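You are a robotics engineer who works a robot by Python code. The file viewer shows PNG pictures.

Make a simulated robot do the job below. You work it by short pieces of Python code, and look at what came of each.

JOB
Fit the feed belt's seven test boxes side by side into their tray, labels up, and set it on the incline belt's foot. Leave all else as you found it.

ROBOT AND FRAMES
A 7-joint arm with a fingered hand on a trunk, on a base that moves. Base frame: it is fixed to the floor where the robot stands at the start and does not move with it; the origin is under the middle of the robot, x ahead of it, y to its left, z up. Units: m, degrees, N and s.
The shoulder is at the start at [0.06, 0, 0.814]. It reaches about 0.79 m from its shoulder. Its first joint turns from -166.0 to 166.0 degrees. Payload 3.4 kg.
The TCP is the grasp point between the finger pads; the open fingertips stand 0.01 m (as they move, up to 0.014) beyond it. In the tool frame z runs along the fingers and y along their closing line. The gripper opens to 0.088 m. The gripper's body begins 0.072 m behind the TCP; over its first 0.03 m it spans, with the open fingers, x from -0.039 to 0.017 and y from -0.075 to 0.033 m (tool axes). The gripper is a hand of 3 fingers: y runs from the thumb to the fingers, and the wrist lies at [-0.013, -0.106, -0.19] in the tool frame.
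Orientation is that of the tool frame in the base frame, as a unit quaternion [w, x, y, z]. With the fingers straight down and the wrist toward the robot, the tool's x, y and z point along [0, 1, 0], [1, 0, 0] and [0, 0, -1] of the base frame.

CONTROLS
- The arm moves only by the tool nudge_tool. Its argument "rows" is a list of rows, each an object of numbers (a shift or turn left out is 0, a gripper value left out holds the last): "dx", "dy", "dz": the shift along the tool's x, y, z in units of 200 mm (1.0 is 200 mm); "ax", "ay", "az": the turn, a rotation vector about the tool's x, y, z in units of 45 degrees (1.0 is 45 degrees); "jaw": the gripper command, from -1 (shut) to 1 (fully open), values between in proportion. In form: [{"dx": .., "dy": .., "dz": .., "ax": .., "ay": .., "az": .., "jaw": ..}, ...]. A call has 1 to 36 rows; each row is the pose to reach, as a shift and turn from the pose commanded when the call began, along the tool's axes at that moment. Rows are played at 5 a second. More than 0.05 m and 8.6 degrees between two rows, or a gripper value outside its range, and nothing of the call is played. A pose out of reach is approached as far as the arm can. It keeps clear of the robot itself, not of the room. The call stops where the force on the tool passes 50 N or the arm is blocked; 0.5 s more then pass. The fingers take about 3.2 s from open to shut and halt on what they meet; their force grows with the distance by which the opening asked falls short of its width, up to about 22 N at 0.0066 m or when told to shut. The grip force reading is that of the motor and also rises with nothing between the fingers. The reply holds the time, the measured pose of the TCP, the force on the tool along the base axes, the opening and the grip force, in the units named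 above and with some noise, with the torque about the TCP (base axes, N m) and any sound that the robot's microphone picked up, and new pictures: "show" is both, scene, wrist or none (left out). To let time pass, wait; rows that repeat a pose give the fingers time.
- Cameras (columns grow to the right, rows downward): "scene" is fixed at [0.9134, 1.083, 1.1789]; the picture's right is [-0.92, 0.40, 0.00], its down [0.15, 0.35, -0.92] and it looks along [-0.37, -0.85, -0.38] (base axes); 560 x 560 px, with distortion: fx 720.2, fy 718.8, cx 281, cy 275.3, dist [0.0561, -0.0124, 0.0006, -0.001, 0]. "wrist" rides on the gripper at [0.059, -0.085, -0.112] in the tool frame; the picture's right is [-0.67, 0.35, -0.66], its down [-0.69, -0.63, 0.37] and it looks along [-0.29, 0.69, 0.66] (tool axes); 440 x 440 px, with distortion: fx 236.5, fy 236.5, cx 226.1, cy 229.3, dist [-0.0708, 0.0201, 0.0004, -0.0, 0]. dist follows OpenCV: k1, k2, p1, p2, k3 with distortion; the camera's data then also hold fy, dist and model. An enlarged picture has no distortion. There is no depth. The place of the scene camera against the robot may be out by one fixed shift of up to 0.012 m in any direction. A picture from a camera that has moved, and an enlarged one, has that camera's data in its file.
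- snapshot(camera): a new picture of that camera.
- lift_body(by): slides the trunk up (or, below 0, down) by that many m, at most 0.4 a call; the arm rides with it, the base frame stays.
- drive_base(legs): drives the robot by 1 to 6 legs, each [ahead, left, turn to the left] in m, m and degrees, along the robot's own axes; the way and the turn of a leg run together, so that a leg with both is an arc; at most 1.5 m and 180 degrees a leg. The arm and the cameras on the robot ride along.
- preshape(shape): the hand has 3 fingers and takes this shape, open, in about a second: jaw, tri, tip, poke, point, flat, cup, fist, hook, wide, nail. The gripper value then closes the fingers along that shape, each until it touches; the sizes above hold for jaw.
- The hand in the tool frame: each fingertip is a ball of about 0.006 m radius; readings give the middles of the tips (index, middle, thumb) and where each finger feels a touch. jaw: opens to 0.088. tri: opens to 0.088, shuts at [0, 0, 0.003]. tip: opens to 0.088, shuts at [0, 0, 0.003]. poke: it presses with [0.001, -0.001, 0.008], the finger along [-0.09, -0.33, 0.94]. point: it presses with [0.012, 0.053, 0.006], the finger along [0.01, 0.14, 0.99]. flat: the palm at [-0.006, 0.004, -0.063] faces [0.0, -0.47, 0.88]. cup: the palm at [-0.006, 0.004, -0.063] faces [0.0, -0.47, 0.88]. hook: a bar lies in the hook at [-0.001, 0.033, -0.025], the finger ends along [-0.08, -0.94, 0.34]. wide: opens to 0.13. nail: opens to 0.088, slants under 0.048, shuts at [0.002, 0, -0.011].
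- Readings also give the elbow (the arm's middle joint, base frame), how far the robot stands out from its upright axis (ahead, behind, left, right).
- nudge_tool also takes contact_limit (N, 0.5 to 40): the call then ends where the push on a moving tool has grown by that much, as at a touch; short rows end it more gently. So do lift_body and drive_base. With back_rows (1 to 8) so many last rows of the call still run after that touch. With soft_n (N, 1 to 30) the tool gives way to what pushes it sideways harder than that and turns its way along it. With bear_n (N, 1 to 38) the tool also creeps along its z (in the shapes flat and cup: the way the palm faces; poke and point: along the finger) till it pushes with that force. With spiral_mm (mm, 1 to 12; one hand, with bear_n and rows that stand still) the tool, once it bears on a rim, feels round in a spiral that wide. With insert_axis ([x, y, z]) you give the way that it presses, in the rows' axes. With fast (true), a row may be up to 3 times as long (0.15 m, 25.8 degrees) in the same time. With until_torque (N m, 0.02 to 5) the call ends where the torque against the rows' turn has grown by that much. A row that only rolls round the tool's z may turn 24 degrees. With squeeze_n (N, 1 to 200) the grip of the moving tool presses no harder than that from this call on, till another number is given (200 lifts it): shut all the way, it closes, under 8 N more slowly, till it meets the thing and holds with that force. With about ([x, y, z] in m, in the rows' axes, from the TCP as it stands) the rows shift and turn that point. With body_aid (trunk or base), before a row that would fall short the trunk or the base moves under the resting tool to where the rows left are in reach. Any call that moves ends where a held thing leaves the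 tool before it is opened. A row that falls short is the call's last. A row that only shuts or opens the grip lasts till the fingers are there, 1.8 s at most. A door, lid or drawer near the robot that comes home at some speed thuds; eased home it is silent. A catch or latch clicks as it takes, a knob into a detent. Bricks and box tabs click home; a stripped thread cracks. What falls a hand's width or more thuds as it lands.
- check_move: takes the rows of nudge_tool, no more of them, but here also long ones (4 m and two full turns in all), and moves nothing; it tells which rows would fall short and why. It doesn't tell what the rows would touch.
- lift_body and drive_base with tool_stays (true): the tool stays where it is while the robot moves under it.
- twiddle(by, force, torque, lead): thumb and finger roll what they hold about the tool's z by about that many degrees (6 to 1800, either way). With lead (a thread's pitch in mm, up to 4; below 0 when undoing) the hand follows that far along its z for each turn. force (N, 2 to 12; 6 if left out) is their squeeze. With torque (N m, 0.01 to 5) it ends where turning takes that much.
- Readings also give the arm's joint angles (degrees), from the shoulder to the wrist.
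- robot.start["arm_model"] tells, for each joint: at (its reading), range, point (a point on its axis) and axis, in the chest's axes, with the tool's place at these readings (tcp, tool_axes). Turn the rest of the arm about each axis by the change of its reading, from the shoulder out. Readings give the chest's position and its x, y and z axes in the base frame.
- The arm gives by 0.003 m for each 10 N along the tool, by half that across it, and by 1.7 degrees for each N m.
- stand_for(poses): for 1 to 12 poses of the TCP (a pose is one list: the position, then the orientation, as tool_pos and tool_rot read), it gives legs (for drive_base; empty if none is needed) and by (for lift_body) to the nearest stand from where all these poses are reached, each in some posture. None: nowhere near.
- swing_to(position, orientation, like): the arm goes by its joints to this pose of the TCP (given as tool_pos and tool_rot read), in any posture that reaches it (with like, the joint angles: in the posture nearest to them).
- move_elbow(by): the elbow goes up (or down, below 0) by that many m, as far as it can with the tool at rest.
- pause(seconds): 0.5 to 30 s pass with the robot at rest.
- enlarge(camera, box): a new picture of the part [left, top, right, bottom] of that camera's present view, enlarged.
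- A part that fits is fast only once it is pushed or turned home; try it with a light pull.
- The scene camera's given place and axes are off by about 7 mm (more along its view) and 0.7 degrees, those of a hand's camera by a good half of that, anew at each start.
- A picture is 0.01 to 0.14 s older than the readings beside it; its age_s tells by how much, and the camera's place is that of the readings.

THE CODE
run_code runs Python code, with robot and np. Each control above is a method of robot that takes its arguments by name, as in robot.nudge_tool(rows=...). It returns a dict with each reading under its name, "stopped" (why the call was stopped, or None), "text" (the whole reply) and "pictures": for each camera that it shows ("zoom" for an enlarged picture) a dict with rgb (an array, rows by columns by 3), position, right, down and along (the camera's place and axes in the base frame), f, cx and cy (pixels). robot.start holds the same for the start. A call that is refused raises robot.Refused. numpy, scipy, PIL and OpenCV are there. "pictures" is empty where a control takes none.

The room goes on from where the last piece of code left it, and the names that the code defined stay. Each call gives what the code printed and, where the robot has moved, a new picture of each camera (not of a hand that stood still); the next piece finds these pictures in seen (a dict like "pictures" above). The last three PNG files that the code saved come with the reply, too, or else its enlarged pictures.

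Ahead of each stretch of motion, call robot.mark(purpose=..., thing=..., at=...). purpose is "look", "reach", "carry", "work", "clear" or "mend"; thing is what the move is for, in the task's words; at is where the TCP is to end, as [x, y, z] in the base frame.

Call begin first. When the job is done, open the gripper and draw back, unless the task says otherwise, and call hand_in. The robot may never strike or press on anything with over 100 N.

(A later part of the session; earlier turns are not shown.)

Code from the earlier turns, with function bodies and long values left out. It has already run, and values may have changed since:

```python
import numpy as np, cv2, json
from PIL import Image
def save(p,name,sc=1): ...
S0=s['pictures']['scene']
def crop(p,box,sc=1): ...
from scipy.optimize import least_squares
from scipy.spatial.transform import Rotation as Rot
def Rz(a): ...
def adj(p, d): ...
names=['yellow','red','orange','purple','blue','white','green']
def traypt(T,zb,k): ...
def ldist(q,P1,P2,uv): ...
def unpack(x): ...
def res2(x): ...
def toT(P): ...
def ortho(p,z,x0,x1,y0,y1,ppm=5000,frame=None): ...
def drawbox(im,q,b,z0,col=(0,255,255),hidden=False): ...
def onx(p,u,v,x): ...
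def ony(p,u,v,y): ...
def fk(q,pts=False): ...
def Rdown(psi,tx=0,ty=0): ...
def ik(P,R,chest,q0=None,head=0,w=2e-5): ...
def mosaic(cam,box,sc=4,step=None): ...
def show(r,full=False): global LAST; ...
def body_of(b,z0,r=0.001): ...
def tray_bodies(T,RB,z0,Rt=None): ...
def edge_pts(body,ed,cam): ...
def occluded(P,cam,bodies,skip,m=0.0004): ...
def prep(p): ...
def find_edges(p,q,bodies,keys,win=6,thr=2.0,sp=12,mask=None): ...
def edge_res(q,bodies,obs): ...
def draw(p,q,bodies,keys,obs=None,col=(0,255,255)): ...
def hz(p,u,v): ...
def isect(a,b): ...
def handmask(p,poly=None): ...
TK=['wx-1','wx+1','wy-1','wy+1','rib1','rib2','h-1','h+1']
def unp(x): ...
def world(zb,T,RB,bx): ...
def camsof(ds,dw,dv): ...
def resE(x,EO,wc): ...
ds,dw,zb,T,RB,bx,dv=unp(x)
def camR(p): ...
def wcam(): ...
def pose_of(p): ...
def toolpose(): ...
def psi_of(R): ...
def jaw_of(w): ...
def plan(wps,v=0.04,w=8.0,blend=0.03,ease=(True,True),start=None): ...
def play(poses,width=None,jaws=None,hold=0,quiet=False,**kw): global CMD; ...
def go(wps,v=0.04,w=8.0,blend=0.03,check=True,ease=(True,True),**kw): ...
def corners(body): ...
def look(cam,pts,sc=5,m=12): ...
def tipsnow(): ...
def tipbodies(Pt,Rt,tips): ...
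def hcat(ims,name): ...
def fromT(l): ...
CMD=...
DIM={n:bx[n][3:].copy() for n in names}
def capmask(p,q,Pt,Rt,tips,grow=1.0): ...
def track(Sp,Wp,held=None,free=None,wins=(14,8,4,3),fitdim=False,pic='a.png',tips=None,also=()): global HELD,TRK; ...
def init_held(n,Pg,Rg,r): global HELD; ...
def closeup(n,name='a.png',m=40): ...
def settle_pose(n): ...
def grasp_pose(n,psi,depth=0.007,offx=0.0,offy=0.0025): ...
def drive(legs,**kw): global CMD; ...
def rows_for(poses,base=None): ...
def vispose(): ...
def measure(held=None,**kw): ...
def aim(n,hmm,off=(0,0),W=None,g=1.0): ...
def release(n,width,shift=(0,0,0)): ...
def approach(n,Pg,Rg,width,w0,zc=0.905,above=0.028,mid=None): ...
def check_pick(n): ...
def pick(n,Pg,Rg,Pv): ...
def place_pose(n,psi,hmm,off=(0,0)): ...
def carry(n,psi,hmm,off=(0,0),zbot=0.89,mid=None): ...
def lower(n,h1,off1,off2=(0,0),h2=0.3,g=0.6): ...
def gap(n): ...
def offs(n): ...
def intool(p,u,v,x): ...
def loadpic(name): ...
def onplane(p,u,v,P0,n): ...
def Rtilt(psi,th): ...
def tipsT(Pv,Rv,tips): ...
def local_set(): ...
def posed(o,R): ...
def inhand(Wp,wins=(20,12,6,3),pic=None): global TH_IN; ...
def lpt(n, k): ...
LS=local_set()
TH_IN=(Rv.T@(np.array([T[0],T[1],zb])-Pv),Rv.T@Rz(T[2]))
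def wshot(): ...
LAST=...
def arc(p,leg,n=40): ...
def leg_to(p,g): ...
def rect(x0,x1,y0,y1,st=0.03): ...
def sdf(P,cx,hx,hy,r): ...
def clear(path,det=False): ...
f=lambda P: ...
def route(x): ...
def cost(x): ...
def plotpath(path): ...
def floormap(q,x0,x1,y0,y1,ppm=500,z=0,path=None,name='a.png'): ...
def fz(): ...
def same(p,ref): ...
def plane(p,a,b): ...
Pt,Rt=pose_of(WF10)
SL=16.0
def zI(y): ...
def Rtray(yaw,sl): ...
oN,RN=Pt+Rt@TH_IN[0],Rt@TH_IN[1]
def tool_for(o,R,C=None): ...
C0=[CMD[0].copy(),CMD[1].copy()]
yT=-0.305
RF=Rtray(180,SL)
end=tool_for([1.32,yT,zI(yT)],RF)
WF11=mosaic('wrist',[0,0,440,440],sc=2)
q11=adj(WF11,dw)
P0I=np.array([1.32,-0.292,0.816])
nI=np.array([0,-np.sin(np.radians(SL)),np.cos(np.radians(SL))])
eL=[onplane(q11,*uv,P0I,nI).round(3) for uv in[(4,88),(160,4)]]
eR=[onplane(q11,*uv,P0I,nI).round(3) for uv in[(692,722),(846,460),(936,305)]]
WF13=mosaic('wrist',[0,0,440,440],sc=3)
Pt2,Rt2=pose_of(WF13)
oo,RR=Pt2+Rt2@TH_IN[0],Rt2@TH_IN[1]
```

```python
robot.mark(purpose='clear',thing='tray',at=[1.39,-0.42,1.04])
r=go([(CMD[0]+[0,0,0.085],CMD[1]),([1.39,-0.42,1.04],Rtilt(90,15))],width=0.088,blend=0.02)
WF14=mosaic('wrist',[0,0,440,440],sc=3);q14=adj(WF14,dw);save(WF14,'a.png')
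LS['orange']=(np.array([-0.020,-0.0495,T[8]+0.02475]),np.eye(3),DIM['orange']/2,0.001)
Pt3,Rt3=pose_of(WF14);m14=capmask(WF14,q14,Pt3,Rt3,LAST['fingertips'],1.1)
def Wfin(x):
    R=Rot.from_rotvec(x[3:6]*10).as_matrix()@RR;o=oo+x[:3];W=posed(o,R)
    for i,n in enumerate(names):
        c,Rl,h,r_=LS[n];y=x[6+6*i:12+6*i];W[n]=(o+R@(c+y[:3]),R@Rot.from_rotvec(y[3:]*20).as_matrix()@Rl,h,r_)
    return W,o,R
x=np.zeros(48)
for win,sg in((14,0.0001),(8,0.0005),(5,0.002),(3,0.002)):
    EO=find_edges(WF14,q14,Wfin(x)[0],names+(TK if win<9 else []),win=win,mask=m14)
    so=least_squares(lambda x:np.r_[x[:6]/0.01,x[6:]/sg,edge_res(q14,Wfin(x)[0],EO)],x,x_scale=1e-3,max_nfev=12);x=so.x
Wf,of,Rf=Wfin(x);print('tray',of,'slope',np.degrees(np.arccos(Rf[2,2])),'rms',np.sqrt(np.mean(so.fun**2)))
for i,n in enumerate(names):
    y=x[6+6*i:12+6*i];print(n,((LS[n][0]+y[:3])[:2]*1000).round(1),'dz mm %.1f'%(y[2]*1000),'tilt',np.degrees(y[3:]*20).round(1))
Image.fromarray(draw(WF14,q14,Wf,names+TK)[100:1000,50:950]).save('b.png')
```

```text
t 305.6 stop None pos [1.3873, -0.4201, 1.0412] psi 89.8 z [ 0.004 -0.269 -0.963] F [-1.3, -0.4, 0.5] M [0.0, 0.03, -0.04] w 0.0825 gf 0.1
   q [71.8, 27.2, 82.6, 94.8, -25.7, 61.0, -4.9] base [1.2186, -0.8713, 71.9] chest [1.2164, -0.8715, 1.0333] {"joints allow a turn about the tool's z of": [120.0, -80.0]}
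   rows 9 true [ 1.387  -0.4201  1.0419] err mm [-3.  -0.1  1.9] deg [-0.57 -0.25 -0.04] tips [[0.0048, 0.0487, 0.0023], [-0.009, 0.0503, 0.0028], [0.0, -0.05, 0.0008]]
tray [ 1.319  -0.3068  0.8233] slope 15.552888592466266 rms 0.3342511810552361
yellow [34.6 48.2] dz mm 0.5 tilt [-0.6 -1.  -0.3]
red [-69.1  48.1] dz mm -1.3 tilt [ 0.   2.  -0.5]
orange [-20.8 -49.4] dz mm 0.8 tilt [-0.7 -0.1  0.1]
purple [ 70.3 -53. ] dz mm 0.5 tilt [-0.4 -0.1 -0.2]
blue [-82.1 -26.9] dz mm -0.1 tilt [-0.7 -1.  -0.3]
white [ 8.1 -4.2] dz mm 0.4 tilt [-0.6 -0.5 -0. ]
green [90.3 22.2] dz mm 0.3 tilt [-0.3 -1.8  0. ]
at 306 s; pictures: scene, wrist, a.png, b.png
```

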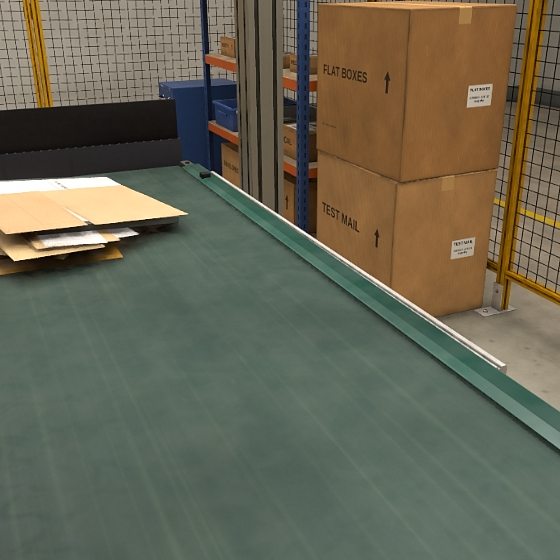

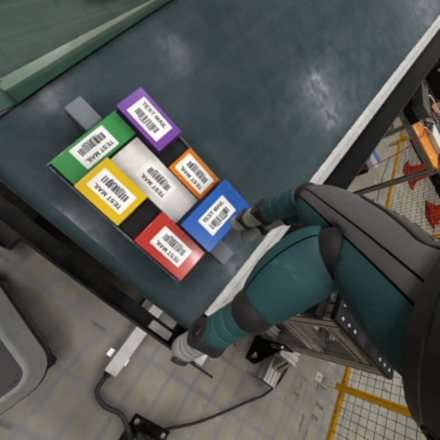

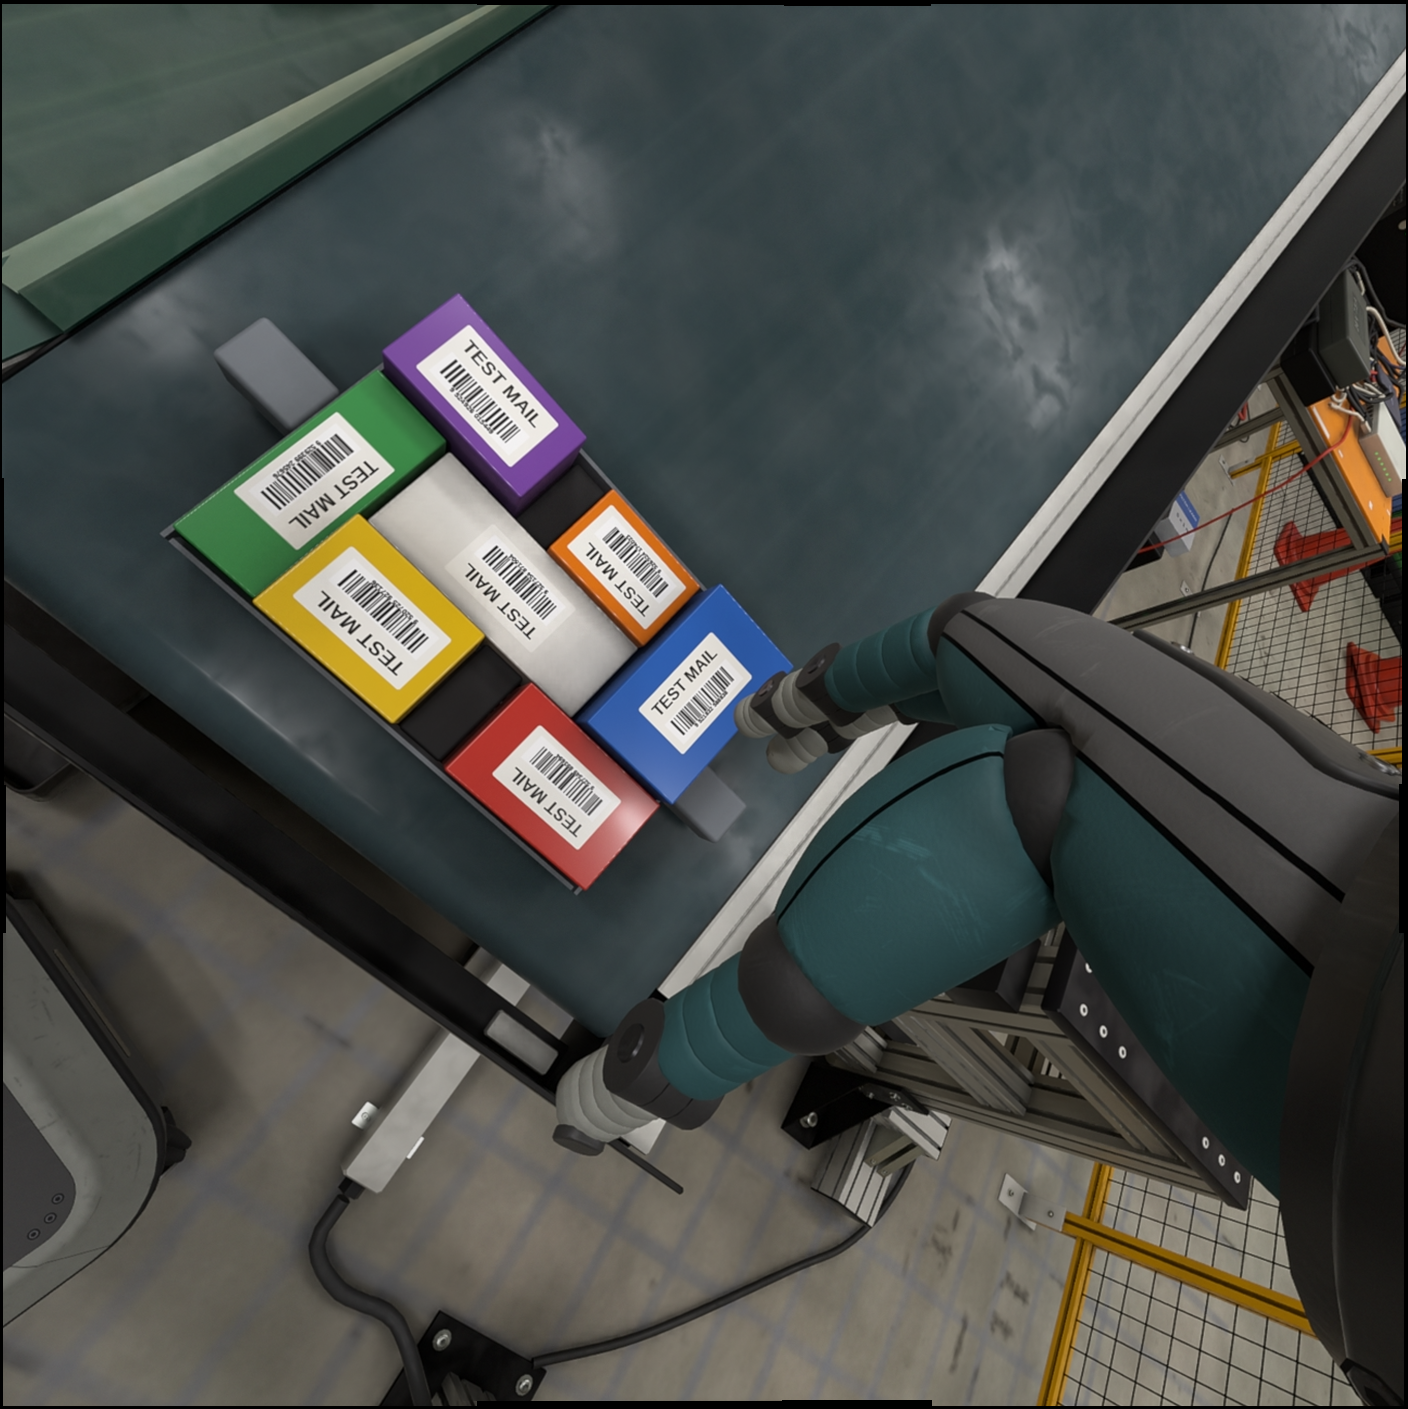

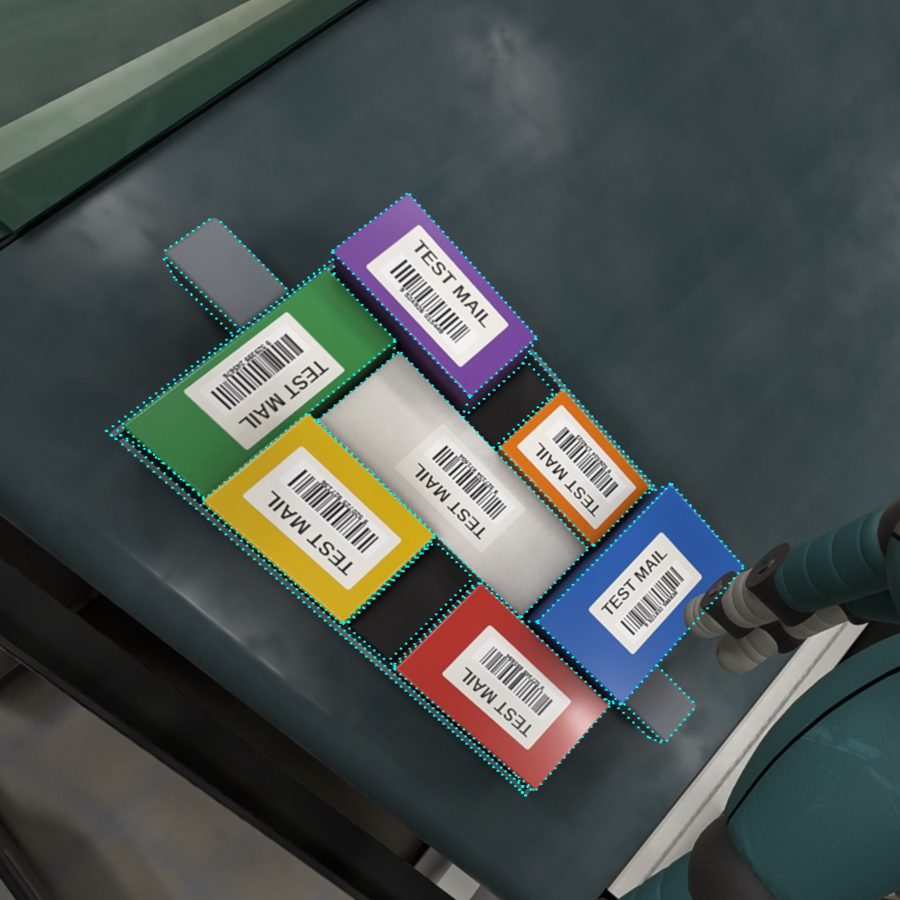

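```python
r=robot.pause(seconds=5)
WF15=mosaic('wrist',[0,0,440,440],sc=3)
g=lambda p,b:cv2.cvtColor(np.asarray(p['rgb']).astype(np.uint8),cv2.COLOR_RGB2GRAY)[b[1]:b[3],b[0]:b[2]].astype(np.float32)
print('tray shift px (0.45 mm each)',cv2.phaseCorrelate(g(WF14,[200,320,720,860]),g(WF15,[200,320,720,860])))
print('mail pile shift px',cv2.phaseCorrelate(g(S0,[0,182,190,250]),g(seen['scene'],[0,182,190,250])))
save(crop(WF15,[100,220,900,980]),'a.png')
```

```text
tray shift px (0.45 mm each) ((0.20892331976261858, -0.8957221090749954), 0.9354649133250547)
mail pile shift px ((0.027931581181036336, 0.04340990037600534), 0.9013175691167513)
at 311 s; pictures: scene, wrist, a.png
```

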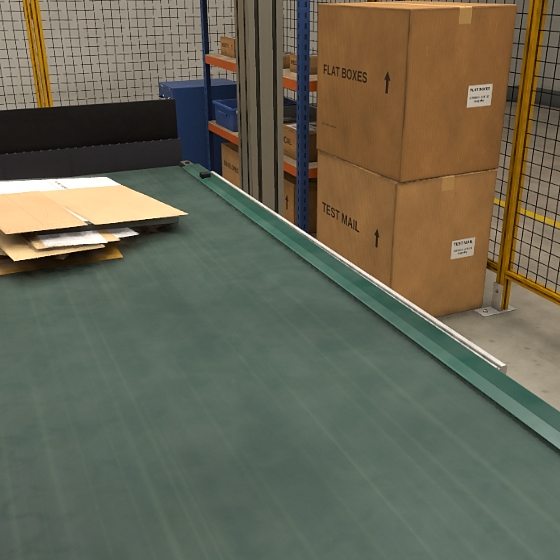

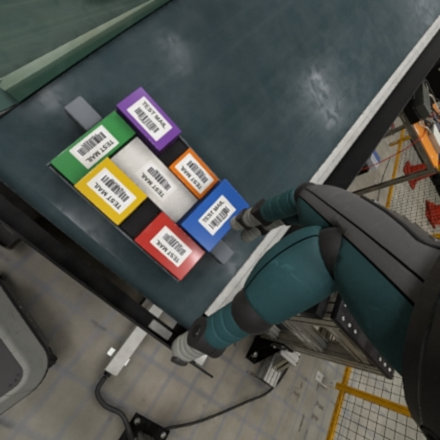

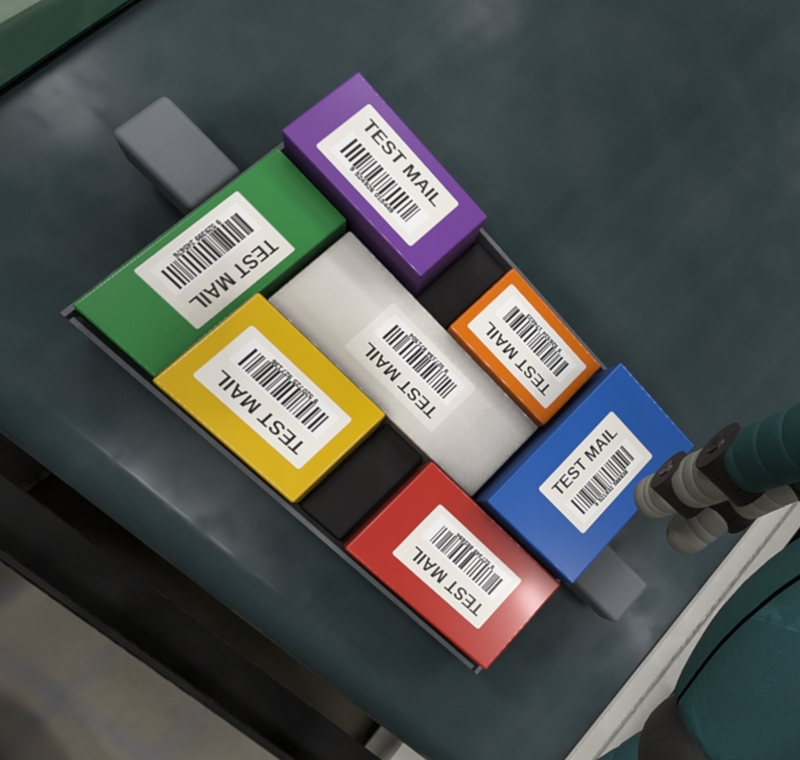

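Request:
hand_in()

```text
Handed in.
```

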